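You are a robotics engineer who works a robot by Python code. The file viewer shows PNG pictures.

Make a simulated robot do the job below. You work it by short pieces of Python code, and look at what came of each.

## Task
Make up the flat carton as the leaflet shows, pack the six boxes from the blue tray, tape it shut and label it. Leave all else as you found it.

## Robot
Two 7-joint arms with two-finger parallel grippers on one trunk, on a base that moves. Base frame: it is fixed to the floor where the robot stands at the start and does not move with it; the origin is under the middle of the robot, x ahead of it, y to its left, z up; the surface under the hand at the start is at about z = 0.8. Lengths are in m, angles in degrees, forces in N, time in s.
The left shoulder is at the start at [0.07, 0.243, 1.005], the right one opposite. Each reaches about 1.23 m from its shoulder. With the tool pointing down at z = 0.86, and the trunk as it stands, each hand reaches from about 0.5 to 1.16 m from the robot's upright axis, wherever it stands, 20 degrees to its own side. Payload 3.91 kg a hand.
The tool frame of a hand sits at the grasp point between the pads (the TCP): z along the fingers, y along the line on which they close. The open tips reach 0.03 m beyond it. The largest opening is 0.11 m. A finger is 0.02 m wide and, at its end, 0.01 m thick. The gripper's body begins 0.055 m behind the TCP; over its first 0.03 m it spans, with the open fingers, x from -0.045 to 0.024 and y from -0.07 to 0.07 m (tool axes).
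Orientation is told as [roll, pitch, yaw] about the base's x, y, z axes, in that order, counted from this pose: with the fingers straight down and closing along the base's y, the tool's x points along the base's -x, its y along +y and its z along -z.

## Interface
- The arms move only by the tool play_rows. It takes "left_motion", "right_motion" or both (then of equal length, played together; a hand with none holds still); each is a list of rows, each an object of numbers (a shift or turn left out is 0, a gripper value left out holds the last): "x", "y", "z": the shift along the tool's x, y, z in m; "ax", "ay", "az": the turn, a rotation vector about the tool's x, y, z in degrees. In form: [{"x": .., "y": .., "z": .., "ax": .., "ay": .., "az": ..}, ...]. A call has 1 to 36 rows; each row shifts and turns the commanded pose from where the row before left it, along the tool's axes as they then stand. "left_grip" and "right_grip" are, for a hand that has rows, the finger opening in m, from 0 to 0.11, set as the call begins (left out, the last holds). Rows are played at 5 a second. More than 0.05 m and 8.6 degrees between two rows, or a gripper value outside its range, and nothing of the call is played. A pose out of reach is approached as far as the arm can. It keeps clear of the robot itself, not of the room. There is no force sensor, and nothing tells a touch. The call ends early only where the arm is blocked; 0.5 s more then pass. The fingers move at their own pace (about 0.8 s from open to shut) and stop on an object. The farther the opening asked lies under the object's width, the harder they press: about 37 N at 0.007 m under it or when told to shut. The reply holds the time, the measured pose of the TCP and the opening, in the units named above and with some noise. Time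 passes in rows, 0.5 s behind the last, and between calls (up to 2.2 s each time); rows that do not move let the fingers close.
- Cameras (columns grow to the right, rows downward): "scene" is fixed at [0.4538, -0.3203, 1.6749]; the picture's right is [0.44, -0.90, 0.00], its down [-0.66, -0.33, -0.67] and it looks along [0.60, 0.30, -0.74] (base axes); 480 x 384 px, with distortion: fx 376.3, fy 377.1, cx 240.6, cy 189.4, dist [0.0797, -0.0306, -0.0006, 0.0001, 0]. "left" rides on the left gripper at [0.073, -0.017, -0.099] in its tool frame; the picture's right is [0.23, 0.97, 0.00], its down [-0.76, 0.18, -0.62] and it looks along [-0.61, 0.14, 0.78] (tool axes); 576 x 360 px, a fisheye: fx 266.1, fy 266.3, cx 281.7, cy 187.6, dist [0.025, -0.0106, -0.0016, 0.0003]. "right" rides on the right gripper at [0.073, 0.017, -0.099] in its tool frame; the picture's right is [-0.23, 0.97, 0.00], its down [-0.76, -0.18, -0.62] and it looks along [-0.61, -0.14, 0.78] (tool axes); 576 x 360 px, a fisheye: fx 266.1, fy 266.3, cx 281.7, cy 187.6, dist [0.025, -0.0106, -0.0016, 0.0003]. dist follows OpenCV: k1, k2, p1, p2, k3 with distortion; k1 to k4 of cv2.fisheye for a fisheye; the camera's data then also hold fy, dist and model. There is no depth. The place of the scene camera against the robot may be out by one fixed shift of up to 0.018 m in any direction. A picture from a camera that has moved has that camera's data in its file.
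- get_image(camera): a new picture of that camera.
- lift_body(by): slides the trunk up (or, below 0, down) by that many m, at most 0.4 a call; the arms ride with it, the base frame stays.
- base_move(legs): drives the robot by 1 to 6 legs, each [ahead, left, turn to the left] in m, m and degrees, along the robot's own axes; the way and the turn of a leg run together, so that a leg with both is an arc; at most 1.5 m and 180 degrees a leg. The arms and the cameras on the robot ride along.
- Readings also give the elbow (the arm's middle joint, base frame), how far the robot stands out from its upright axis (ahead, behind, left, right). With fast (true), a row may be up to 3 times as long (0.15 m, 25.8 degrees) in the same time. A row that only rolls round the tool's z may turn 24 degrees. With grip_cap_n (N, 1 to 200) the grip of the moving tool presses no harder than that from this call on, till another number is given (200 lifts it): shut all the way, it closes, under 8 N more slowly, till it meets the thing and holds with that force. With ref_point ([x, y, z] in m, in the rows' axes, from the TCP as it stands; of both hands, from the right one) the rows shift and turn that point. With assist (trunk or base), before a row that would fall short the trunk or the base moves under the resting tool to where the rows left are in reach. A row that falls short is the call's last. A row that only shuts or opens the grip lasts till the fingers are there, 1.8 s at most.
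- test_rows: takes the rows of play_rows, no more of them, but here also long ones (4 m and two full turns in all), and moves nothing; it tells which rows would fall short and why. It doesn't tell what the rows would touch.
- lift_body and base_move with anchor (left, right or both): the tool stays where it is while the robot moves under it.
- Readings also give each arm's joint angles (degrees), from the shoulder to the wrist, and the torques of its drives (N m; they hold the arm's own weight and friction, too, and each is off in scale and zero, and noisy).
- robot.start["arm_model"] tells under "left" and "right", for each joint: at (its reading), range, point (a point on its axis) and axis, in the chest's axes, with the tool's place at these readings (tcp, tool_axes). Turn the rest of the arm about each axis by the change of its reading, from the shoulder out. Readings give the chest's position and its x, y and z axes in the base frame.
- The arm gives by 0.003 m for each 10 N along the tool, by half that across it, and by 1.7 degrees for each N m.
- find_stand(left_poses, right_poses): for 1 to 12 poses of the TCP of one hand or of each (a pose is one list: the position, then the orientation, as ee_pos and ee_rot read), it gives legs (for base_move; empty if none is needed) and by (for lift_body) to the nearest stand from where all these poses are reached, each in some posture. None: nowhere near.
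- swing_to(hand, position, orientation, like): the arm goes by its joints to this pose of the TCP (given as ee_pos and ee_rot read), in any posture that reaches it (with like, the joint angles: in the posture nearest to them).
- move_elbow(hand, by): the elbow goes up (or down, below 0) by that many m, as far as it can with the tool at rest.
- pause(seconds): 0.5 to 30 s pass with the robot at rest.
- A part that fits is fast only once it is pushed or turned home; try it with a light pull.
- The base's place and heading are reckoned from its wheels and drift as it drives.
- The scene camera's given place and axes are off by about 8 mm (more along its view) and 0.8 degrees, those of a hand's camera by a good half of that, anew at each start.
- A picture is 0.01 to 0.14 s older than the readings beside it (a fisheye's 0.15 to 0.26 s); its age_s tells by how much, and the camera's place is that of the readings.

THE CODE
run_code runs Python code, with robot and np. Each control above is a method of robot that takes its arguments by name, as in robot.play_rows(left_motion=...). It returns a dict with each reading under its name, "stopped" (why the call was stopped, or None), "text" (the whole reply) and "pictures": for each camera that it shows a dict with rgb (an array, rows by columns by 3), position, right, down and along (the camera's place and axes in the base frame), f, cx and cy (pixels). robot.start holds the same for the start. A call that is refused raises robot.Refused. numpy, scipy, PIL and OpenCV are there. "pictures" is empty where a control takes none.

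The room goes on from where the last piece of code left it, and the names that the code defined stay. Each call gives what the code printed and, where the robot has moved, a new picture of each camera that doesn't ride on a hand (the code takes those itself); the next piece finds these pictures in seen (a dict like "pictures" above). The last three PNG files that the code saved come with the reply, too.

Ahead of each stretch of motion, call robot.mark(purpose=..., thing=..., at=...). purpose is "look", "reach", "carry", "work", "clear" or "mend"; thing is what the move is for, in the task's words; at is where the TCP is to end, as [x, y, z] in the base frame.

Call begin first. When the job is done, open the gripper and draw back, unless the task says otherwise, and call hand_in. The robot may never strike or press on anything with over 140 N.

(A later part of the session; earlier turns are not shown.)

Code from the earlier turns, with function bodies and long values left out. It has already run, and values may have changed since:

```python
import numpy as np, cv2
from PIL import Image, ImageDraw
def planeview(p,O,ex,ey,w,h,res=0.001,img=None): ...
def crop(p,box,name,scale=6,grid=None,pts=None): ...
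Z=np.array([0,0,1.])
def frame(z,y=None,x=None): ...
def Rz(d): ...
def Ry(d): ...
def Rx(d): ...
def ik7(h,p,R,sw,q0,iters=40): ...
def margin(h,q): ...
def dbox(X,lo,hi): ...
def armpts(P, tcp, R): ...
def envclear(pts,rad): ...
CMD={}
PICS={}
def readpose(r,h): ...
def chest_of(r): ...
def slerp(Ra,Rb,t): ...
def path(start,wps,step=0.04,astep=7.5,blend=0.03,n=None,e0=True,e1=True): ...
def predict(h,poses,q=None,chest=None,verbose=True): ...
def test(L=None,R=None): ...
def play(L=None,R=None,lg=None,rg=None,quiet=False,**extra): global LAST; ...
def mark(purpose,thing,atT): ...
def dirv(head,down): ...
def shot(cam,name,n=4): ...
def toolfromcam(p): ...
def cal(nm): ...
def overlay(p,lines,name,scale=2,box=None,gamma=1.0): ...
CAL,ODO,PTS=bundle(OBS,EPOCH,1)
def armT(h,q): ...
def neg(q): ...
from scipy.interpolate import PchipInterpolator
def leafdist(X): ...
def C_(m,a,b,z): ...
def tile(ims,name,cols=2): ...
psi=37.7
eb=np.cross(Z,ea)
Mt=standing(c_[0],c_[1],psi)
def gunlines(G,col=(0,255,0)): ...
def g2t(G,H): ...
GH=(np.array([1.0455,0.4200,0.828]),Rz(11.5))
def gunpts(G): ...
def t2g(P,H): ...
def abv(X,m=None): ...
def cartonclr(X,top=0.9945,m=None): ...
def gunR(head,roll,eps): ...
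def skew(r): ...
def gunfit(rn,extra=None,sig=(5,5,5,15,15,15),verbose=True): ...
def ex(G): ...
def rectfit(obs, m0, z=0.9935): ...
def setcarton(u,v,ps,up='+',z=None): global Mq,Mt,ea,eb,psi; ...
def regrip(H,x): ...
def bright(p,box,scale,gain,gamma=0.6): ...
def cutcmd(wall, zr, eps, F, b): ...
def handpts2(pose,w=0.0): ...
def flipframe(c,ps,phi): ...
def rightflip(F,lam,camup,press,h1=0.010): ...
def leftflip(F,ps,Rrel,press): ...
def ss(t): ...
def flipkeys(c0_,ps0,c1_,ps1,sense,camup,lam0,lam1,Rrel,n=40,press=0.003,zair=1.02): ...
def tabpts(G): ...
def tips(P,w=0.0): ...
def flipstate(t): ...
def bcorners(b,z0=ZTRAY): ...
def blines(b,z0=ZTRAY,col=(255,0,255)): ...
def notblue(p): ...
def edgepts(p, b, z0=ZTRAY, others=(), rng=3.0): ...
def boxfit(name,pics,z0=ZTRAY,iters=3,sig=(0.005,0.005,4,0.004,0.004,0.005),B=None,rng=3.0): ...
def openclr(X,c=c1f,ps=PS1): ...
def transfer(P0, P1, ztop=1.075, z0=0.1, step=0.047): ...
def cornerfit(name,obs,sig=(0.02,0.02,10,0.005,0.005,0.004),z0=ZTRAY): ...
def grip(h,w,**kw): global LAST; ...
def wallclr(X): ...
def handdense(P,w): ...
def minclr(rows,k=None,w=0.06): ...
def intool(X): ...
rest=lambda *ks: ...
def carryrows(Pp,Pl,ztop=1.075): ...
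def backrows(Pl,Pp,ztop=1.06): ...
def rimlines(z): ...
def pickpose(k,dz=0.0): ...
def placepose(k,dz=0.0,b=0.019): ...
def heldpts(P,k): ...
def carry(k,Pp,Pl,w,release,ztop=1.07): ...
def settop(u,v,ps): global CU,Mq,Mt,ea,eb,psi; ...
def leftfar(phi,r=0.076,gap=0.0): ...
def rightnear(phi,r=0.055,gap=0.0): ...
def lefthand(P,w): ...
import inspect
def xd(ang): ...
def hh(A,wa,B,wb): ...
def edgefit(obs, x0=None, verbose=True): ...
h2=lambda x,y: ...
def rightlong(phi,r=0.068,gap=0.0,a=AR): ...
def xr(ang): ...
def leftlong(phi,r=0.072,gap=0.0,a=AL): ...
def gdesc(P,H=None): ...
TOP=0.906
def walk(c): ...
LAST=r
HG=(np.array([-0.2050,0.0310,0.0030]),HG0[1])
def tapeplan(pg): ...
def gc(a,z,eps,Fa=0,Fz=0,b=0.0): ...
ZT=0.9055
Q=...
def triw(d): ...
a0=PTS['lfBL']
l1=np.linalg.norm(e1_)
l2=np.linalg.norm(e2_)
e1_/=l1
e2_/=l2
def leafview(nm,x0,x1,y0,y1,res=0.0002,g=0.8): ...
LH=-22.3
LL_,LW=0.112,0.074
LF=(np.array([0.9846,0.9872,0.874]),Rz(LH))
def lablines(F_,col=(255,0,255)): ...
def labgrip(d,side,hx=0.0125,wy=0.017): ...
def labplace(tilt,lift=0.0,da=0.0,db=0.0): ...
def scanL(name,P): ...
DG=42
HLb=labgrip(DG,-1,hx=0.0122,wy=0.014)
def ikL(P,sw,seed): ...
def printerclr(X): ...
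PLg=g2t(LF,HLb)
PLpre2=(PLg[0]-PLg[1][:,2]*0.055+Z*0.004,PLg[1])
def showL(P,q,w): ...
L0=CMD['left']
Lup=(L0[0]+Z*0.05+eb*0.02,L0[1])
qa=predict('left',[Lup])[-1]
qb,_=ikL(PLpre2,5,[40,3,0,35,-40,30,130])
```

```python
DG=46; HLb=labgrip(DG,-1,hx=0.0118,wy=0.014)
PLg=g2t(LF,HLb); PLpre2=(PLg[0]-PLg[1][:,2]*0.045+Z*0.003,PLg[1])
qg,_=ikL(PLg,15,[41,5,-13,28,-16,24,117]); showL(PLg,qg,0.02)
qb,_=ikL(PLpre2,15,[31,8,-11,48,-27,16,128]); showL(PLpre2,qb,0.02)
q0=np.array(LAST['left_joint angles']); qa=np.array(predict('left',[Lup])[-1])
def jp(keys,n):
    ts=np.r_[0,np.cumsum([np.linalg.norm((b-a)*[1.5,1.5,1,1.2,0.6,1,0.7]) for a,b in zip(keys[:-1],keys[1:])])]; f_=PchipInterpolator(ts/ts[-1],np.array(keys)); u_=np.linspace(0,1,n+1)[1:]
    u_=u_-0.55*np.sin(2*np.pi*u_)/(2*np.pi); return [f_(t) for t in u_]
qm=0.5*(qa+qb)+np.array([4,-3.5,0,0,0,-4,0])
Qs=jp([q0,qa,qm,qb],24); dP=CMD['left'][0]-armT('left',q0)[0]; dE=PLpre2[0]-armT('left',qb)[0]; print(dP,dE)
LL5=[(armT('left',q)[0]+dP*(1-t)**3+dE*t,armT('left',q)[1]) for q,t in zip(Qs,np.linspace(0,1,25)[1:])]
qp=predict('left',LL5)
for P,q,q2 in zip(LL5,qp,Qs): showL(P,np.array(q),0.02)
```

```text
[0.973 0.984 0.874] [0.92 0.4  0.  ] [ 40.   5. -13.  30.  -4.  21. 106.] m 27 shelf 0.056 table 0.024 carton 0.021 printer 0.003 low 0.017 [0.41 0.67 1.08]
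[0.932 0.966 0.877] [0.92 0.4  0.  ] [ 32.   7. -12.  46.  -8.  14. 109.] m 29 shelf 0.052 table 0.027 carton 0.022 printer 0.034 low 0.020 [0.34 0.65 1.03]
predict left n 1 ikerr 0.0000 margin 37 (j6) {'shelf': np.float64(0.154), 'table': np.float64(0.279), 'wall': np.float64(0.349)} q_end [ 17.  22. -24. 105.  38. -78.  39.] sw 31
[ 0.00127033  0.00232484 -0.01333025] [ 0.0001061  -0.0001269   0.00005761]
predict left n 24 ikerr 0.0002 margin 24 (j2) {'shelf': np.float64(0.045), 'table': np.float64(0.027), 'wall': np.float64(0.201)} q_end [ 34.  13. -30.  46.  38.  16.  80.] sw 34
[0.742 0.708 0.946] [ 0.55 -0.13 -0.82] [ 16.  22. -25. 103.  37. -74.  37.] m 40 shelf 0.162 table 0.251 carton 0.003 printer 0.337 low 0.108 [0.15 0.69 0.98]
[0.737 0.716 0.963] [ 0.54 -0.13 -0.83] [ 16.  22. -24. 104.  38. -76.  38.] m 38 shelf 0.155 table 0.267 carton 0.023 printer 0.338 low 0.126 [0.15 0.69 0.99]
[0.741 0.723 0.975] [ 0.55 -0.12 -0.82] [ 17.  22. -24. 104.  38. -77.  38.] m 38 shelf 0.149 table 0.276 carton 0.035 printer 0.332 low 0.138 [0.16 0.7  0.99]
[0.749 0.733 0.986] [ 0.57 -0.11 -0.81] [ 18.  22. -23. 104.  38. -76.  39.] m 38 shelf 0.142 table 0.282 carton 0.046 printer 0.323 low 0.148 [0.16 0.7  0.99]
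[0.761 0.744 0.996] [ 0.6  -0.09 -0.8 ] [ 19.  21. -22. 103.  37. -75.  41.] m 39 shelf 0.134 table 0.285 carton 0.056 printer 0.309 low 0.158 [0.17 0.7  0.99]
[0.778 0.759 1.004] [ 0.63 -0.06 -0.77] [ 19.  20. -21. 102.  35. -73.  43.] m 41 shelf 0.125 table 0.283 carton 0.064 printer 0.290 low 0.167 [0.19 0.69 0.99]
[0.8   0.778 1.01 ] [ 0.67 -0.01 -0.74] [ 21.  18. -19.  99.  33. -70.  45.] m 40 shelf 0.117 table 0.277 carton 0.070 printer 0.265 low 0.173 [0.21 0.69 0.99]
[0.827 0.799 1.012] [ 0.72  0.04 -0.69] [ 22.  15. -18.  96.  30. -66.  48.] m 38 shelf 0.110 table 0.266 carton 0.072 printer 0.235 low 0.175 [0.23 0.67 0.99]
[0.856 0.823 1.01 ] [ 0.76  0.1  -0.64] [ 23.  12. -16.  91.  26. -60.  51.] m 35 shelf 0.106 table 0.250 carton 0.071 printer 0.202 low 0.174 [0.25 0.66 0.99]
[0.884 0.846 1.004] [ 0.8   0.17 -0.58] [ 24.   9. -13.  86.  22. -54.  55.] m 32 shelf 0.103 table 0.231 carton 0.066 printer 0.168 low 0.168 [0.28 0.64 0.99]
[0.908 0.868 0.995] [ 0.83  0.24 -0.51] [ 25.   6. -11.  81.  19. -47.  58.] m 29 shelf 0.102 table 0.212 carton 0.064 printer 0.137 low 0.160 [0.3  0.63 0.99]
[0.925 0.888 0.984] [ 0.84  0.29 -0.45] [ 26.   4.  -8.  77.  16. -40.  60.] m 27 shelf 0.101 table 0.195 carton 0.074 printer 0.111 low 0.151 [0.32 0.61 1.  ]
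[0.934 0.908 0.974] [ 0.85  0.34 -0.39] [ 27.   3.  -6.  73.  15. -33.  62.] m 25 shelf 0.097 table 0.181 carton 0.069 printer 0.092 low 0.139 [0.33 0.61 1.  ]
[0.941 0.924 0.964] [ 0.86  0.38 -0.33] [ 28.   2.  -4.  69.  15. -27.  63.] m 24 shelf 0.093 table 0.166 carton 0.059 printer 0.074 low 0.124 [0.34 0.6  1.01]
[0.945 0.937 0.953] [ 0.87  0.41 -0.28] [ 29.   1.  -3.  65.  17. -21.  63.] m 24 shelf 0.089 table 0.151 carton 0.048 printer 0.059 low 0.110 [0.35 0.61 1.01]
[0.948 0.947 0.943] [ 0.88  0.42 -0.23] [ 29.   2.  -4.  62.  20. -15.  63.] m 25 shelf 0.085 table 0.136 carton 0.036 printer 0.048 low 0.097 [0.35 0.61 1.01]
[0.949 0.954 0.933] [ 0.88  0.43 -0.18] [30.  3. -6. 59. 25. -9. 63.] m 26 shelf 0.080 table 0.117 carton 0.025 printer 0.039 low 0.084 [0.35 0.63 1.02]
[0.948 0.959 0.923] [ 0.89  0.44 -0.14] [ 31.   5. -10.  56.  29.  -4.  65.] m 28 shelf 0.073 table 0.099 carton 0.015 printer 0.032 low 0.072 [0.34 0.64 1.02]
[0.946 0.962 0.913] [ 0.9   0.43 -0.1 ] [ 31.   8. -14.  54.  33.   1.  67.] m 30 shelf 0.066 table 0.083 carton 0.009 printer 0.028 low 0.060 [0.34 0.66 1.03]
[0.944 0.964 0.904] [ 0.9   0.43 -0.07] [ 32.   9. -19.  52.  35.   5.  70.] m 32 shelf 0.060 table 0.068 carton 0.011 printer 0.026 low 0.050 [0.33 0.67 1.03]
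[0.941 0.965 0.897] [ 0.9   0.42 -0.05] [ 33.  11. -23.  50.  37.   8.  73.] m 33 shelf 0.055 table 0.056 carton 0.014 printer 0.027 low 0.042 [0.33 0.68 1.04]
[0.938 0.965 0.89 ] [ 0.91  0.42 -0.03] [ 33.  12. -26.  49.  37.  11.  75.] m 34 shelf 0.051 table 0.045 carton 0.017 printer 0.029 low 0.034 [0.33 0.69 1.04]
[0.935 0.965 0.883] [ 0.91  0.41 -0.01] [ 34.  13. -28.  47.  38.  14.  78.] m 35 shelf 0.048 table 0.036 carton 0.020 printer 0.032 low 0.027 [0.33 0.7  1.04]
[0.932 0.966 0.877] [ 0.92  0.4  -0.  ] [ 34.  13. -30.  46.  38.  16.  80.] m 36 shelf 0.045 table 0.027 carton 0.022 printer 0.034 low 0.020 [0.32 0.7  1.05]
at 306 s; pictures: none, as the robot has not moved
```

```python
bump=np.interp(np.arange(24),[10,16,19,23],[0,0.017,0.015,0])
LL5b=[(P[0]+eb*bk,P[1]) for P,bk in zip(LL5,bump)]; LL5b[-1]=PLpre2
qp=predict('left',LL5b+[PLg])
for P,q in list(zip(LL5b+[PLg],qp))[11:]: showL(P,np.array(q),0.024)
keysD=[((0.735,0.53,0.90),(37,85,42)),((0.82,0.44,0.93),(26,58,28)),((0.945,0.418,0.905),(16,25,12)),((1.038,0.42,0.862),(11.8,3,1.5))]
Pdown=g2t((np.array([1.044,0.420,0.8288]),Rz(11.5)),HG)
RR7=path(CMD['right'],[g2t((np.array(p),gunR(*o)),HG) for p,o in keysD]+[Pdown],step=0.04,astep=7.5,n=24); print(len(RR7))
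qr=predict('right',RR7)
for P,q,A_k in zip(RR7,qr,LL5b):
    G=t2g(P,HG); X=gunpts(G); Hh=handpts2(P,0.02); XL=lefthand(A_k,0.024)
    print(G[0].round(3),'carton %.3f/%.3f leaf %.3f low %.3f/%.3f left %.3f'%(cartonclr(X,TOP),cartonclr(Hh,TOP),leafdist(X).min(),X[:,2].min()-0.8,Hh[:,2].min()-0.8,np.linalg.norm(XL[:,None]-np.r_[X,Hh][None],axis=2).min()),q.round(0))
test(LL5b,RR7)
```

```text
predict left n 25 ikerr 0.0002 margin 25 (j2) {'shelf': np.float64(0.044), 'table': np.float64(0.024), 'wall': np.float64(0.183)} q_end [ 43.  11. -40.  30.  39.  23.  88.] sw 42
[0.923 0.89  0.984] [ 0.84  0.29 -0.45] [ 26.   4.  -8.  77.  17. -40.  60.] m 27 shelf 0.098 table 0.195 carton 0.075 printer 0.110 low 0.149 [0.32 0.62 1.  ]
[0.931 0.912 0.974] [ 0.85  0.34 -0.39] [ 27.   3.  -6.  73.  16. -33.  61.] m 26 shelf 0.091 table 0.181 carton 0.071 printer 0.091 low 0.139 [0.33 0.61 1.  ]
[0.936 0.931 0.964] [ 0.86  0.38 -0.33] [ 28.   2.  -4.  69.  17. -27.  62.] m 25 shelf 0.085 table 0.166 carton 0.059 printer 0.073 low 0.124 [0.34 0.61 1.01]
[0.939 0.946 0.953] [ 0.87  0.41 -0.28] [ 29.   2.  -4.  65.  19. -21.  62.] m 25 shelf 0.078 table 0.151 carton 0.048 printer 0.060 low 0.110 [0.34 0.61 1.01]
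[0.94  0.958 0.943] [ 0.88  0.42 -0.23] [ 29.   3.  -5.  62.  22. -15.  62.] m 26 shelf 0.071 table 0.136 carton 0.038 printer 0.051 low 0.097 [0.34 0.62 1.01]
[0.939 0.968 0.933] [ 0.88  0.43 -0.18] [30.  5. -7. 59. 27. -9. 63.] m 28 shelf 0.063 table 0.117 carton 0.031 printer 0.046 low 0.084 [0.34 0.64 1.02]
[0.939 0.972 0.923] [ 0.89  0.44 -0.14] [ 31.   7. -11.  56.  32.  -4.  64.] m 30 shelf 0.058 table 0.099 carton 0.026 printer 0.042 low 0.072 [0.33 0.65 1.02]
[0.937 0.974 0.913] [ 0.9   0.43 -0.1 ] [ 31.   9. -16.  54.  35.   1.  66.] m 32 shelf 0.052 table 0.083 carton 0.024 printer 0.039 low 0.060 [0.33 0.67 1.03]
[0.935 0.976 0.904] [ 0.9   0.43 -0.07] [ 32.  11. -21.  52.  38.   5.  69.] m 34 shelf 0.046 table 0.068 carton 0.026 printer 0.038 low 0.050 [0.32 0.69 1.03]
[0.935 0.974 0.897] [ 0.9   0.42 -0.05] [ 33.  12. -24.  50.  39.   9.  72.] m 35 shelf 0.045 table 0.056 carton 0.025 printer 0.037 low 0.042 [0.32 0.69 1.04]
[0.934 0.971 0.89 ] [ 0.91  0.42 -0.03] [ 34.  13. -27.  49.  40.  12.  74.] m 35 shelf 0.044 table 0.045 carton 0.025 printer 0.036 low 0.034 [0.32 0.7  1.04]
[0.933 0.969 0.883] [ 0.91  0.41 -0.01] [ 34.  13. -29.  47.  40.  14.  77.] m 36 shelf 0.044 table 0.036 carton 0.023 printer 0.035 low 0.027 [0.32 0.7  1.04]
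[0.932 0.966 0.877] [0.92 0.4  0.  ] [ 34.  14. -32.  46.  40.  16.  79.] m 36 shelf 0.044 table 0.027 carton 0.022 printer 0.034 low 0.020 [0.32 0.71 1.05]
[0.973 0.984 0.874] [0.92 0.4  0.  ] [ 43.  11. -40.  30.  39.  23.  88.] m 28 shelf 0.046 table 0.024 carton 0.021 printer 0.003 low 0.017 [0.4  0.71 1.1 ]
24
predict right n 24 ikerr 0.0001 margin 8 (j4) {'shelf': np.float64(0.517), 'table': np.float64(0.123), 'wall': np.float64(0.538)} q_end [ 22.  36. -61. 105.  -5. -77. -96.] sw 57
[0.723 0.573 0.868] carton 0.037/0.204 leaf 0.333 low 0.056/0.196 left 0.053 [  6.  32. -41. 128.  38. -46. -65.]
[0.728 0.553 0.883] carton 0.044/0.222 leaf 0.331 low 0.070/0.211 left 0.079 [  6.  36. -41. 130.  40. -46. -66.]
[0.736 0.533 0.895] carton 0.049/0.240 leaf 0.328 low 0.081/0.224 left 0.099 [  7.  39. -40. 132.  43. -46. -68.]
[0.75  0.515 0.902] carton 0.048/0.254 leaf 0.317 low 0.087/0.234 left 0.113 [  7.  41. -40. 133.  42. -47. -69.]
[0.766 0.498 0.907] carton 0.050/0.266 leaf 0.306 low 0.090/0.236 left 0.128 [  7.  43. -41. 134.  40. -49. -70.]
[0.781 0.482 0.912] carton 0.047/0.276 leaf 0.295 low 0.093/0.238 left 0.145 [  7.  45. -41. 135.  38. -50. -72.]
[0.796 0.466 0.918] carton 0.048/0.288 leaf 0.285 low 0.097/0.239 left 0.167 [  8.  46. -41. 136.  36. -51. -73.]
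[0.811 0.453 0.923] carton 0.056/0.292 leaf 0.275 low 0.101/0.240 left 0.192 [  8.  48. -42. 136.  34. -53. -75.]
[0.826 0.443 0.926] carton 0.066/0.291 leaf 0.264 low 0.101/0.238 left 0.216 [  8.  49. -42. 136.  32. -54. -77.]
[0.843 0.435 0.923] carton 0.077/0.284 leaf 0.251 low 0.098/0.230 left 0.237 [  9.  49. -43. 136.  29. -57. -78.]
[0.861 0.431 0.919] carton 0.084/0.272 leaf 0.236 low 0.092/0.220 left 0.256 [ 11.  48. -45. 134.  27. -59. -80.]
[0.878 0.427 0.915] carton 0.078/0.259 leaf 0.221 low 0.087/0.209 left 0.274 [ 12.  47. -46. 133.  25. -62. -81.]
[0.895 0.424 0.912] carton 0.073/0.244 leaf 0.206 low 0.083/0.198 left 0.290 [ 13.  47. -47. 132.  22. -64. -83.]
[0.911 0.422 0.909] carton 0.068/0.229 leaf 0.189 low 0.080/0.187 left 0.304 [ 14.  46. -49. 130.  19. -67. -85.]
[0.927 0.42  0.907] carton 0.063/0.214 leaf 0.172 low 0.077/0.176 left 0.315 [ 15.  45. -50. 128.  16. -69. -86.]
[0.942 0.419 0.905] carton 0.056/0.198 leaf 0.156 low 0.074/0.165 left 0.324 [ 16.  44. -52. 127.  13. -70. -88.]
[0.96  0.417 0.898] carton 0.047/0.177 leaf 0.136 low 0.067/0.150 left 0.330 [ 17.  43. -53. 124.  11. -72. -90.]
[0.979 0.417 0.889] carton 0.046/0.154 leaf 0.115 low 0.059/0.135 left 0.332 [ 18.  42. -54. 121.   8. -74. -91.]
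[0.997 0.417 0.881] carton 0.053/0.131 leaf 0.095 low 0.051/0.119 left 0.333 [ 20.  41. -56. 118.   5. -76. -93.]
[1.014 0.418 0.873] carton 0.062/0.109 leaf 0.075 low 0.043/0.104 left 0.335 [ 21.  40. -57. 115.   2. -77. -95.]
[1.029 0.419 0.864] carton 0.070/0.090 leaf 0.058 low 0.035/0.087 left 0.336 [ 22.  38. -59. 111.  -1. -78. -96.]
[1.04  0.42  0.849] carton 0.076/0.078 leaf 0.042 low 0.021/0.066 left 0.334 [ 22.  37. -60. 108.  -3. -78. -96.]
[1.043 0.42  0.835] carton 0.079/0.075 leaf 0.035 low 0.007/0.050 left 0.332 [ 22.  36. -61. 106.  -5. -78. -96.]
[1.044 0.42  0.829] carton 0.079/0.074 leaf 0.034 low 0.001/0.043 left 0.330 [ 22.  36. -61. 105.  -5. -77. -96.]
predict left n 24 ikerr 0.0002 margin 25 (j2) {'shelf': np.float64(0.044), 'table': np.float64(0.027), 'wall': np.float64(0.196)} q_end [ 34.  14. -32.  46.  40.  16.  79.] sw 35
predict right n 24 ikerr 0.0001 margin 8 (j4) {'shelf': np.float64(0.517), 'table': np.float64(0.123), 'wall': np.float64(0.538)} q_end [ 22.  36. -61. 105.  -5. -77. -96.] sw 57
every row is in reach
at 306 s; pictures: scene
```

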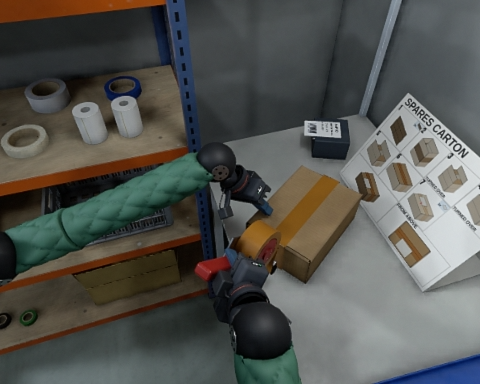

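```python
def labcarry(P0,H,tilt=9,da=0.004):
    F0_=t2g(P0,H); Fe=labplace(tilt,0.012,da)
    Fm=lambda c,hd,tl: (np.array(c)-(Rz(hd)@Ry(tl))@[0,0,0],Rz(hd)@Ry(tl))
    Fs=[(F0_[0]+Z*0.02-F0_[1][:,0]*0.004,F0_[1]),Fm((0.955,0.94,0.975),LH+3,2),Fm((0.90,0.77,1.0),2,6),Fm((0.868,0.62,0.985),28,9),Fe]
    return path(P0,[g2t(F_,H) for F_ in Fs],step=0.04,astep=7.5)
LL7=labcarry(PLg,HLb); qc=predict('left',LL7,q=qp[-1])
for P,q in zip(LL7,qc): showL(P,np.array(q),0.0)
X=lefthand(g2t(labplace(9,0,0.004),HLb),0.001); d_=dbox(abv(X),[-0.1313,-0.091,0.8],[0.1313,0.091,ZT]); print('body',d_[:-24].min(),'fingers',d_[-24:].min())
```

```text
predict left n 15 ikerr 0.0002 margin 0 (j2) {'shelf': np.float64(0.041), 'table': np.float64(0.04), 'wall': np.float64(0.183)} q_end [  12.  -23.  -19.   70. -100.  -74.  171.] sw -21
[0.97  0.983 0.89 ] [0.92 0.4  0.  ] [ 41.  12. -37.  36.  40.  20.  84.] m 34 shelf 0.041 table 0.040 carton 0.023 printer 0.009 low 0.033 [0.38 0.72 1.09]
[0.96  0.967 0.923] [ 0.91  0.42 -0.01] [ 35.  11. -26.  49.  43.  11.  71.] m 34 shelf 0.053 table 0.075 carton 0.020 printer 0.040 low 0.067 [0.34 0.7  1.05]
[0.951 0.948 0.954] [ 0.9   0.44 -0.02] [ 30.   7. -13.  58.  42.   2.  60.] m 29 shelf 0.079 table 0.108 carton 0.045 printer 0.071 low 0.098 [0.33 0.65 1.02]
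[0.94  0.92  0.976] [ 0.88  0.48 -0.03] [26. -2.  0. 67. 36. -5. 51.] m 20 shelf 0.113 table 0.129 carton 0.044 printer 0.099 low 0.120 [0.35 0.57 1.  ]
[0.929 0.885 0.983] [ 0.84  0.54 -0.04] [ 23. -12.  10.  72.  27.  -8.  46.] m 10 shelf 0.155 table 0.135 carton 0.026 printer 0.119 low 0.127 [0.37 0.48 0.99]
[0.918 0.849 0.988] [ 0.79  0.61 -0.05] [ 21. -21.  17.  77.  19.  -8.  43.] m 2 shelf 0.194 table 0.143 carton 0.027 printer 0.145 low 0.133 [0.39 0.4  1.  ]
[0.907 0.814 0.993] [ 0.74  0.67 -0.06] [ 18. -23.  13.  81. -30.  -8.  91.] m 0 shelf 0.234 table 0.148 carton 0.032 printer 0.175 low 0.138 [0.38 0.37 1.  ]
[0.896 0.778 0.998] [ 0.69  0.72 -0.07] [ 14. -22.   6.  84. -67. -14. 130.] m 0 shelf 0.277 table 0.150 carton 0.038 printer 0.207 low 0.144 [0.35 0.36 0.99]
[0.888 0.741 0.999] [ 0.62  0.78 -0.08] [ 12. -23.   1.  85. -82. -23. 145.] m 0 shelf 0.324 table 0.151 carton 0.039 printer 0.239 low 0.145 [0.34 0.34 0.98]
[0.881 0.704 0.995] [ 0.53  0.85 -0.09] [ 10. -23.  -4.  85. -91. -33. 153.] m 0 shelf 0.374 table 0.149 carton 0.036 printer 0.271 low 0.142 [0.33 0.33 0.98]
[0.874 0.667 0.992] [ 0.43  0.9  -0.1 ] [  9. -23.  -9.  84. -95. -44. 158.] m 0 shelf 0.422 table 0.147 carton 0.032 printer 0.304 low 0.138 [0.32 0.32 0.98]
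[0.868 0.63  0.988] [ 0.33  0.94 -0.1 ] [  9. -23. -13.  82. -97. -55. 161.] m 0 shelf 0.451 table 0.145 carton 0.029 printer 0.337 low 0.135 [0.32 0.32 0.98]
[0.866 0.599 0.969] [ 0.22  0.97 -0.11] [ 10. -23. -17.  77. -99. -65. 166.] m 0 shelf 0.451 table 0.131 carton 0.017 printer 0.360 low 0.116 [0.33 0.32 0.99]
[0.868 0.584 0.947] [ 0.16  0.98 -0.11] [  12.  -23.  -18.   72. -100.  -71.  170.] m 0 shelf 0.450 table 0.117 carton 0.004 printer 0.368 low 0.094 [0.34 0.33 0.99]
[0.869 0.578 0.937] [ 0.14  0.98 -0.11] [  12.  -23.  -19.   70. -100.  -74.  171.] m 0 shelf 0.449 table 0.108 carton 0.010 printer 0.372 low 0.084 [0.35 0.33 0.99]
body 0.00994304186449673 fingers 0.005178710452300894
at 306 s; pictures: none, as the robot has not moved
```

```python
def Rlev(head,pitch,roll=0): return Rz(head)@Ry(pitch)@Rx(roll)@frame(np.array([1.,0,0]),x=np.array([0,-1.,0]))
def labcarry(P0,H,tilt=8,da=0.004):
    Pe_=g2t(labplace(tilt,0.015,da),H); h0=np.degrees(np.arctan2(P0[1][1,2],P0[1][0,2]))
    ks=[(P0[0]+Z*0.02-P0[1][:,2]*0.003,Rlev(h0+1,-1)),(np.array([0.965,0.955,0.96]),Rlev(h0+13,-3)),(np.array([0.925,0.79,1.005]),Rlev(60,-1,1)),(np.array([0.878,0.60,0.995]),slerp(Rlev(76,3),Pe_[1],0.6)),(Pe_[0]+Z*0.012-eb*0.002,Pe_[1]),Pe_]
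    return path(P0,ks,step=0.04,astep=7.5)
print(np.abs(Rlev(LH+DG,0)-PLg[1]).max())
LL7=labcarry(PLg,HLb); qc=predict('left',LL7,q=qp[-1])
for P,q in zip(LL7,qc): showL(P,np.array(q),0.0)
```

```text
2.220446049250313e-16
predict left n 15 ikerr 0.0002 margin 0 (j2) {'shelf': np.float64(0.046), 'table': np.float64(0.038), 'wall': np.float64(0.188)} q_end [ 12. -23. -19.  70.  79.  74.  -8.] sw -20
[0.971 0.982 0.891] [0.91 0.42 0.01] [ 41.  11. -36.  36.  40.  21.  83.] m 33 shelf 0.046 table 0.038 carton 0.019 printer 0.009 low 0.033 [0.38 0.71 1.08]
[0.968 0.969 0.927] [0.86 0.51 0.03] [ 35.   7. -18.  46.  44.  14.  62.] m 29 shelf 0.078 table 0.070 carton 0.014 printer 0.044 low 0.067 [0.37 0.66 1.05]
[0.963 0.947 0.958] [0.79 0.61 0.05] [31. -3. -2. 54. 45. 10. 44.] m 20 shelf 0.128 table 0.098 carton 0.024 printer 0.075 low 0.096 [0.38 0.59 1.02]
[0.955 0.913 0.972] [0.73 0.68 0.04] [ 28. -12.  10.  61.  42.   8.  32.] m 10 shelf 0.176 table 0.113 carton 0.009 printer 0.094 low 0.111 [0.4  0.5  1.02]
[0.946 0.877 0.981] [0.67 0.74 0.03] [ 27. -20.  18.  66.  40.   9.  24.] m 2 shelf 0.221 table 0.125 carton 0.015 printer 0.117 low 0.121 [0.42 0.43 1.02]
[0.937 0.841 0.991] [0.6  0.8  0.03] [ 24. -23.  15.  70.  57.  15.   6.] m 0 shelf 0.261 table 0.136 carton 0.026 printer 0.146 low 0.132 [0.42 0.4  1.02]
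[0.929 0.805 1.   ] [0.53 0.85 0.02] [ 21. -22.   7.  72.  69.  25.  -4.] m 0 shelf 0.302 table 0.142 carton 0.035 printer 0.179 low 0.141 [0.4  0.39 1.01]
[0.919 0.767 1.004] [0.46 0.89 0.01] [ 19. -23.   3.  74.  73.  33.  -7.] m 0 shelf 0.343 table 0.144 carton 0.040 printer 0.211 low 0.146 [0.39 0.37 1.01]
[0.91  0.73  1.002] [ 0.4   0.91 -0.01] [ 17. -23.  -2.  76.  75.  41.  -9.] m 0 shelf 0.380 table 0.144 carton 0.039 printer 0.242 low 0.145 [0.37 0.36 1.  ]
[0.901 0.693 1.   ] [ 0.34  0.94 -0.03] [ 15. -23.  -7.  76.  77.  49. -11.] m 0 shelf 0.417 table 0.144 carton 0.038 printer 0.275 low 0.144 [0.36 0.35 1.  ]
[0.892 0.656 0.998] [ 0.28  0.96 -0.05] [ 14. -23. -12.  77.  78.  57. -11.] m 0 shelf 0.447 table 0.144 carton 0.037 printer 0.308 low 0.143 [0.36 0.34 0.99]
[0.883 0.619 0.995] [ 0.21  0.97 -0.07] [ 13. -23. -16.  76.  80.  65. -11.] m 0 shelf 0.448 table 0.144 carton 0.039 printer 0.343 low 0.141 [0.35 0.33 0.99]
[0.874 0.589 0.974] [ 0.16  0.98 -0.09] [ 13. -23. -19.  74.  80.  72. -10.] m 0 shelf 0.449 table 0.132 carton 0.019 printer 0.366 low 0.120 [0.35 0.33 0.99]
[0.87  0.578 0.95 ] [ 0.14  0.99 -0.1 ] [ 12. -23. -19.  71.  79.  74.  -9.] m 0 shelf 0.449 table 0.118 carton 0.009 printer 0.373 low 0.096 [0.35 0.33 0.99]
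[0.869 0.578 0.938] [ 0.14  0.99 -0.1 ] [ 12. -23. -19.  70.  79.  74.  -8.] m 0 shelf 0.449 table 0.107 carton 0.010 printer 0.372 low 0.085 [0.35 0.33 0.99]
at 306 s; pictures: none, as the robot has not moved
```

```python
mark('carry','tape gun back to its place; left hand to the label',Pdown[0])
r=play(L=LL5b,R=RR7,lg=0.024)
shot('scene','S93',4); shot('left','L82',4); shot('right','R94',3)
overlay(cal('S93'),lablines(LF)+gunlines(GH),'a.png',scale=3,box=(150,60,480,384)); overlay(cal('L82'),lablines(LF),'b.png',scale=2,gamma=0.7)
```

```text
t 310.9 stopped: None
  left p [0.9348 0.9657 0.8767] z [ 0.91  0.41 -0.  ] w 0.024  err [ 2.6  0.2 -0.3] mm [0.1 0.1 0.2] deg
     q [ 32.4  13.6 -28.   50.4  39.3  14.1  77. ] sw 32 elbow [0.31 0.7  1.03] tau [39.77, 7.61, 9.08, 16.08, -0.3, 1.11, -0.19]
  right p [0.839  0.4095 0.8339] z [ 0.66  0.15 -0.74] w 0.022  err [2.1 0.  2.1] mm [ 0.2 -0.2 -0.2] deg
     q [ 21.6  36.5 -60.7 106.5  -6.1 -78.1 -95.9] sw 57 elbow [ 0.69 -0.12  1.05] tau [21.04, 14.47, 12.17, 12.18, -1.41, 0.23, 0.01]
at 311 s; pictures: scene, a.png, b.png
```

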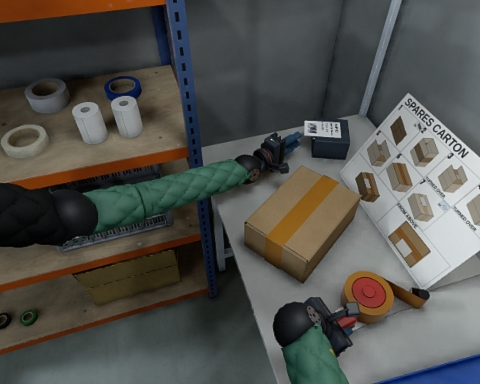

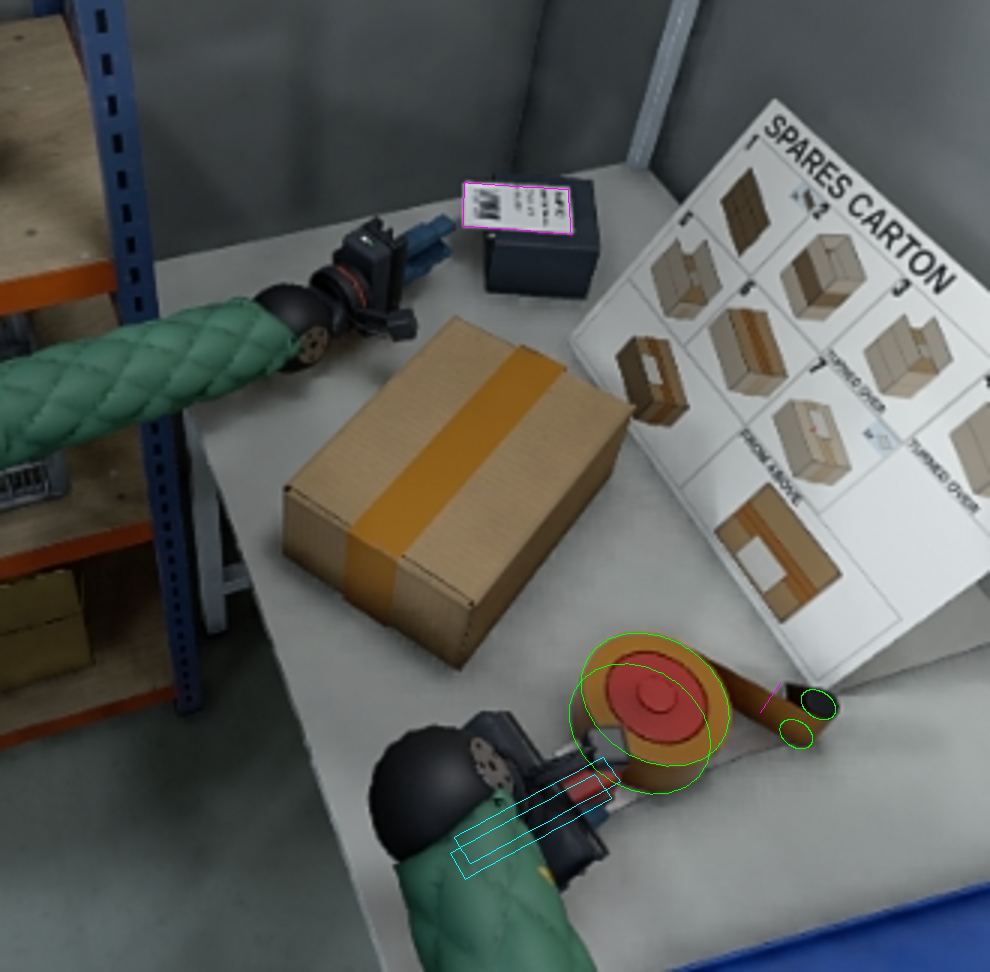

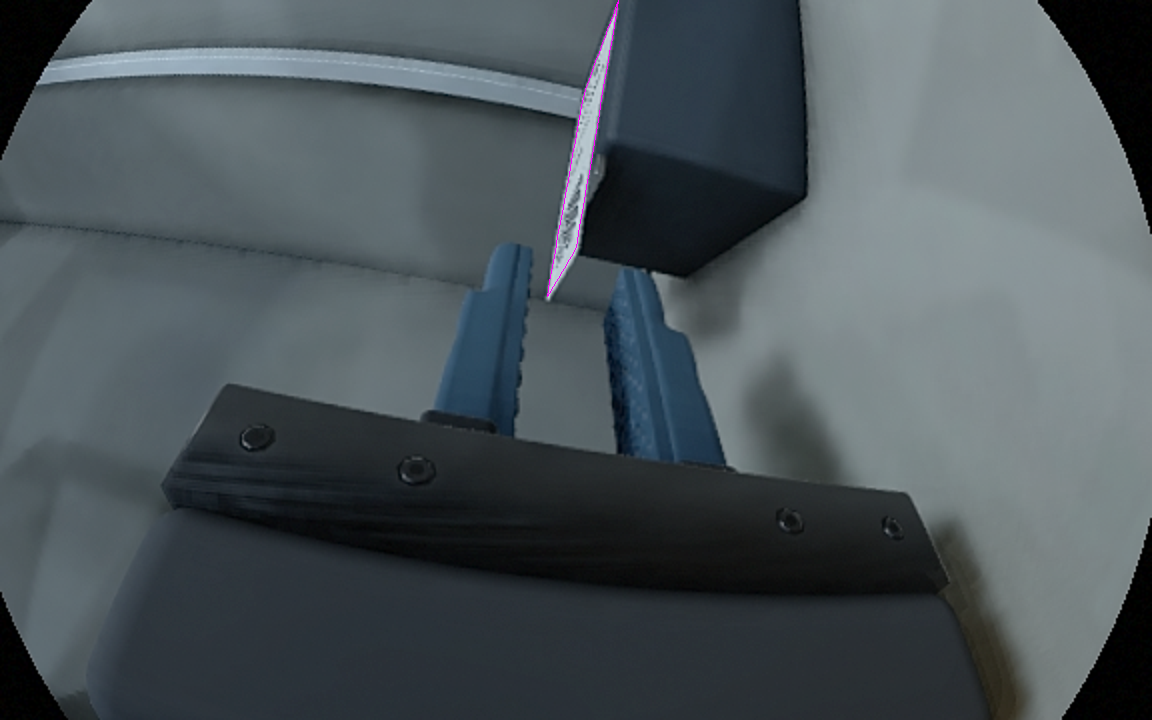

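```python
def fingerlines(P,w,col=(0,255,0)):
    o=[]
    for s_ in (-1,1):
        o.append((np.array([[-0.01,s_*w/2,0],[-0.01,s_*w/2,0.03],[0.01,s_*w/2,0.03],[0.01,s_*w/2,0]])@P[1].T+P[0],col))
        o.append((np.array([[-0.01,s_*w/2,0.03],[-0.01,s_*(w/2+0.01),0.03],[0.01,s_*(w/2+0.01),0.03],[0.01,s_*w/2,0.03]])@P[1].T+P[0],col))
    return o
Pn=toolfromcam(PICS['L82']); print(Pn[0],readpose(LAST,'left')[0])
overlay(cal('L82'),lablines(LF)+fingerlines(Pn,0.024),'a.png',scale=7,box=(225,40,345,180),gamma=0.6)
crop(cal('L82'),(250,50,330,170),'b.png',scale=9,grid=10)
overlay(cal('S93'),lablines(LF)+fingerlines(Pn,0.024),'c.png',scale=14,box=(275,112,352,162),gamma=0.7)
```

```text
[0.93379901 0.96575295 0.87624507] [0.93477626 0.96574013 0.8767    ]
at 311 s; pictures: a.png, b.png, c.png
```

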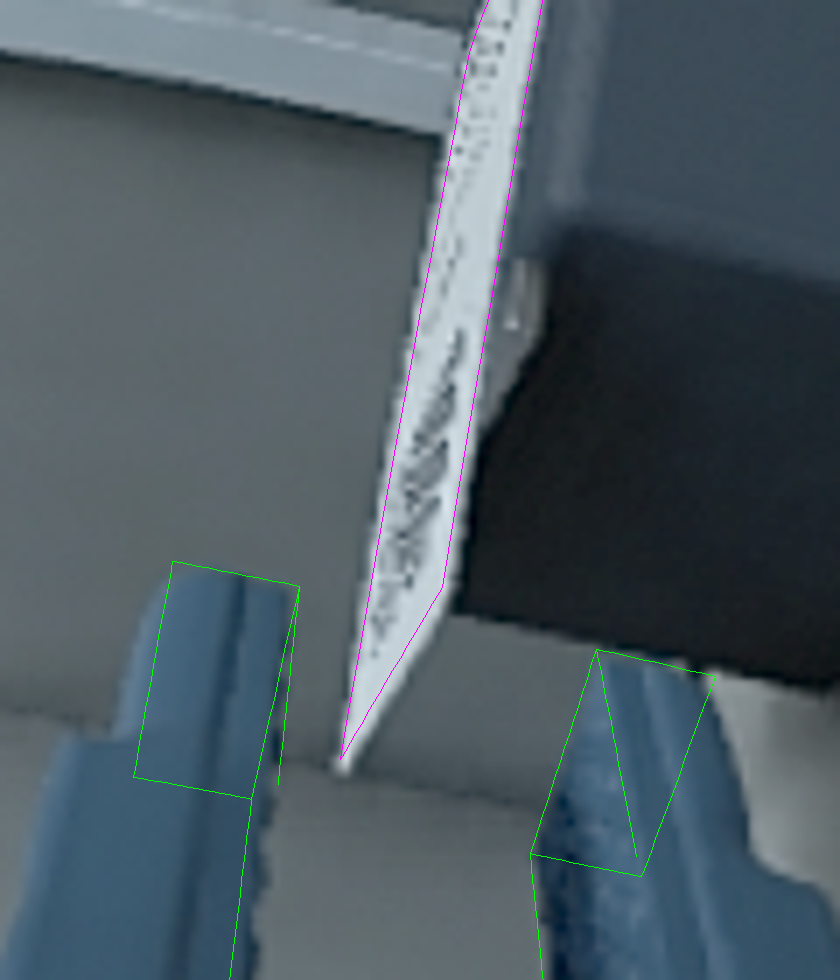

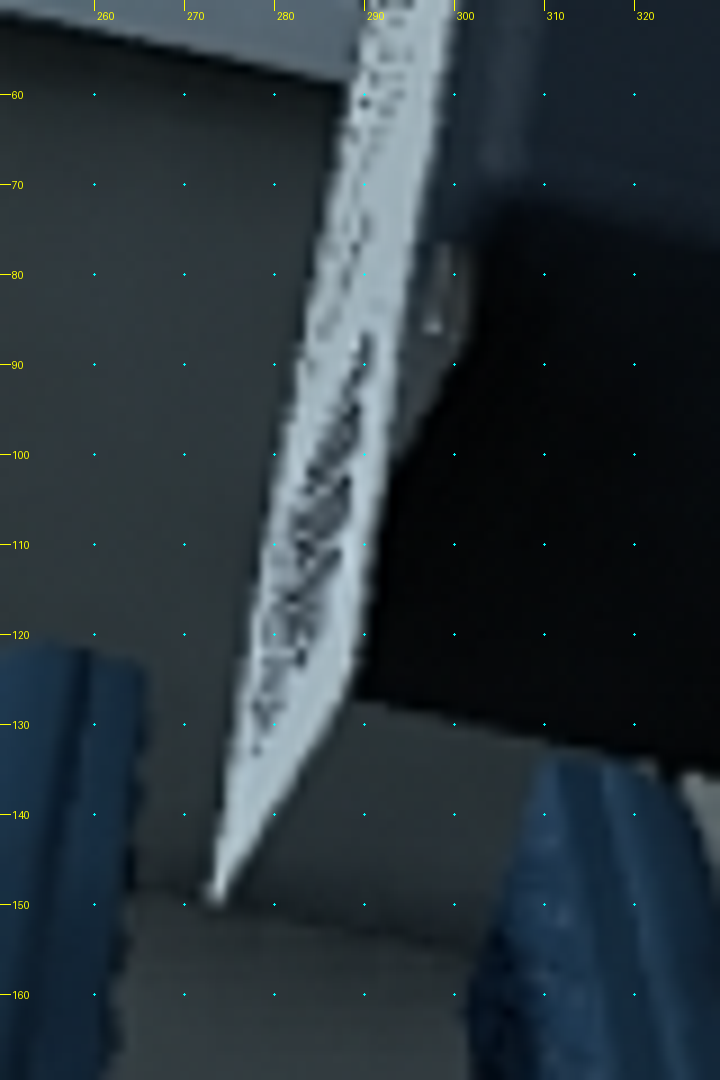

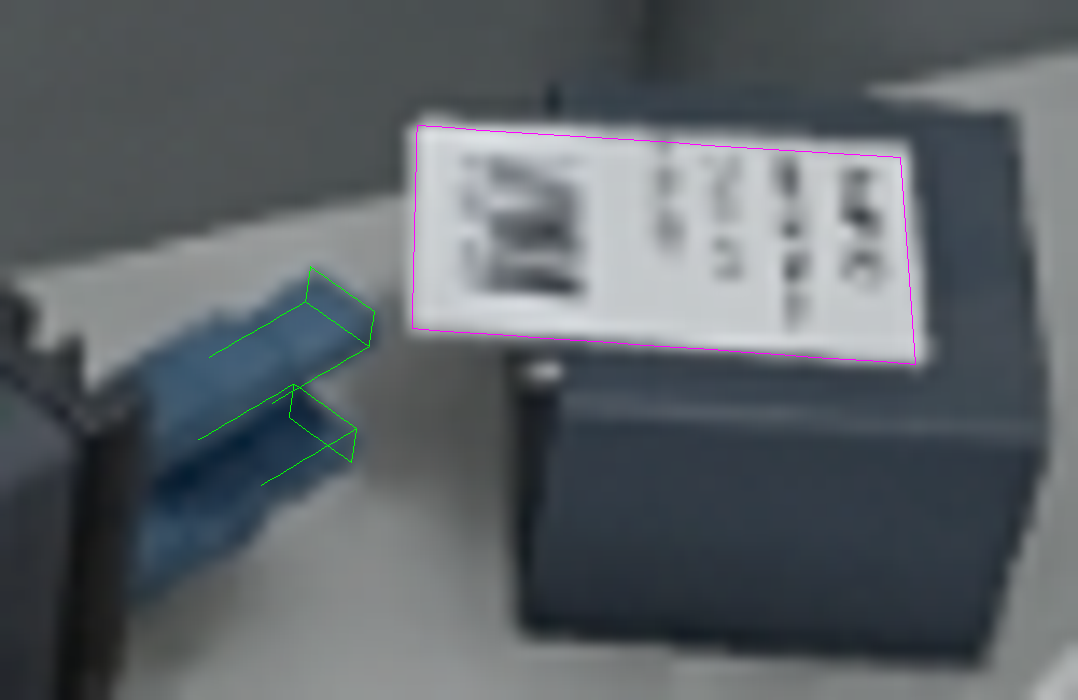

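```python
Q['L82']=cal('L82'); Q['S93']=cal('S93')
Xb,e_r=triw({'L66':(493,50.5),'S93':(311.8,138.2),'L70':(236,253),'L82':(299,87)}); print((Xb-LF[0])@LF[1],e_r)
Xb,e_r=triw({'L66':(500.3,28.3),'S93':(303.8,135.5),'L70':(190,261),'L82':(288.5,126)}); print((Xb-LF[0])@LF[1],e_r)
PLg2=(PLg[0]+np.array([-0.002,0,0.0005]),PLg[1])
rows_=path(CMD['left'],[PLg2],n=4,step=0.02)
mark('reach','label',PLg2[0])
r=play(L=rows_,R=[CMD['right']]*len(rows_),rg=0.052)
shot('scene','S94',4); shot('left','L83',4); Pn=toolfromcam(PICS['L83']); print('tip in label frame',(Pn[0]+0.03*Pn[1][:,2]-LF[0])@LF[1],(readpose(LAST,'left')[0]+0.03*Pn[1][:,2]-LF[0])@LF[1])
overlay(cal('L83'),lablines(LF)+fingerlines(Pn,0.024),'a.png',scale=5,box=(200,20,380,220),gamma=0.6)
overlay(cal('S94'),lablines(LF)+fingerlines(Pn,0.024),'c.png',scale=14,box=(275,112,352,162),gamma=0.7)
```

```text
[ 0.02168785 -0.01083838 -0.00142212] [2.4, 3.3, 4.9, 0.5]
[-0.00210717 -0.0012451  -0.00068036] [0.8, 1.8, 1.5, 0.1]
t 312.0 stopped: None
  left p [0.9729 0.9856 0.8753] z [0.91 0.41 0.01] w 0.024  err [1.5 2.  0.8] mm [ 0.1 -0.3  0.2] deg
     q [ 40.6  11.8 -35.5  36.8  38.2  20.4  84.6] sw 38 elbow [0.37 0.72 1.08] tau [43.04, 4.94, 8.68, 15.06, -0.18, 1.15, -0.26]
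  right p [0.8397 0.408  0.8353] z [ 0.65  0.15 -0.74] w 0.0519  err [ 2.7 -1.5  3.5] mm [0.2 0.  0. ] deg
     q [ 21.6  36.6 -60.6 106.6  -5.9 -78.2 -95.9] sw 57 elbow [ 0.69 -0.12  1.05] tau [18.26, 16.16, 11.27, 11.01, -0.46, 0.11, 0.06]
tip in label frame [0.01103863 0.01578525 0.00148033] [0.01049348 0.01576615 0.00146652]
at 312 s; pictures: scene, a.png, c.png
```

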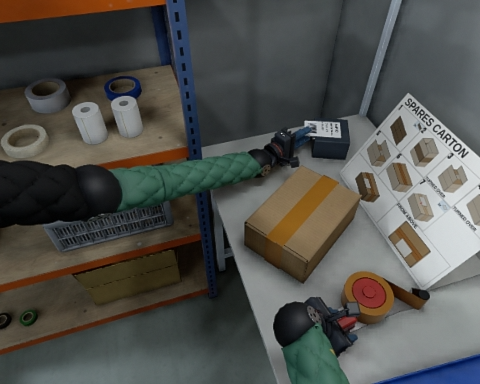

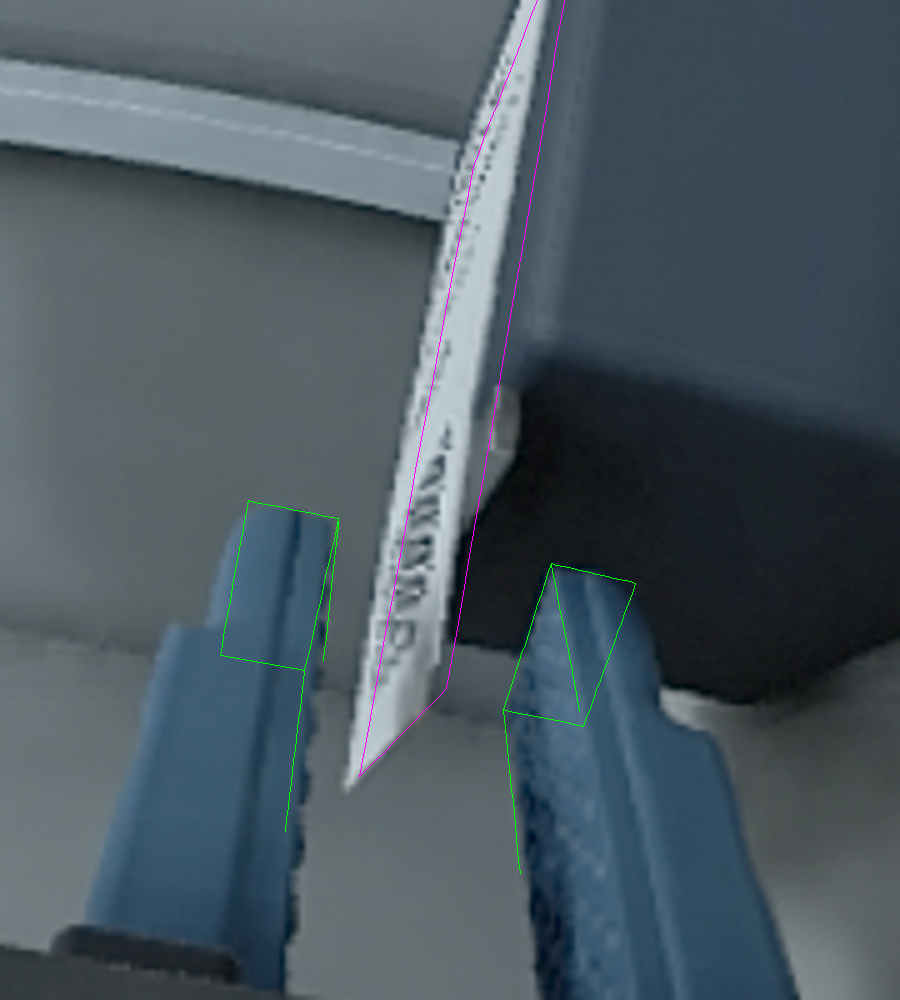

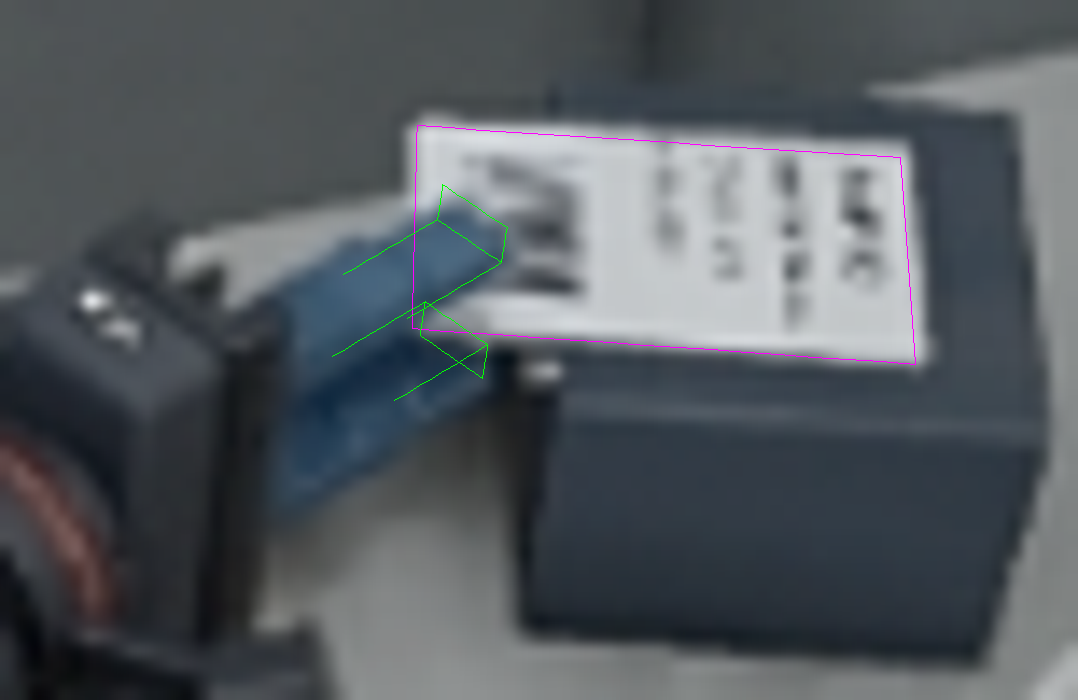

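```python
Q['L83']=cal('L83')
crop(cal('L83'),(270,85,330,165),'b.png',scale=12,grid=5)
bar=[(np.array([[0.032,-0.0108,-0.0005],[0.0217,-0.0108,-0.0005],[0.0217,0.08,-0.0005]])@LF[1].T+LF[0],(255,255,0))]
overlay(cal('L83'),bar+fingerlines(Pn,0.0),'a.png',scale=10,box=(260,85,340,175),gamma=0.55)
for x_ in (-0.01,0.01): print((Pn[0]+Pn[1]@[x_,0,0.03]-LF[0])@LF[1])
```

```text
[0.00381929 0.02270477 0.0014441 ]
[0.01825797 0.00886573 0.00151657]
at 312 s; pictures: b.png, a.png
```

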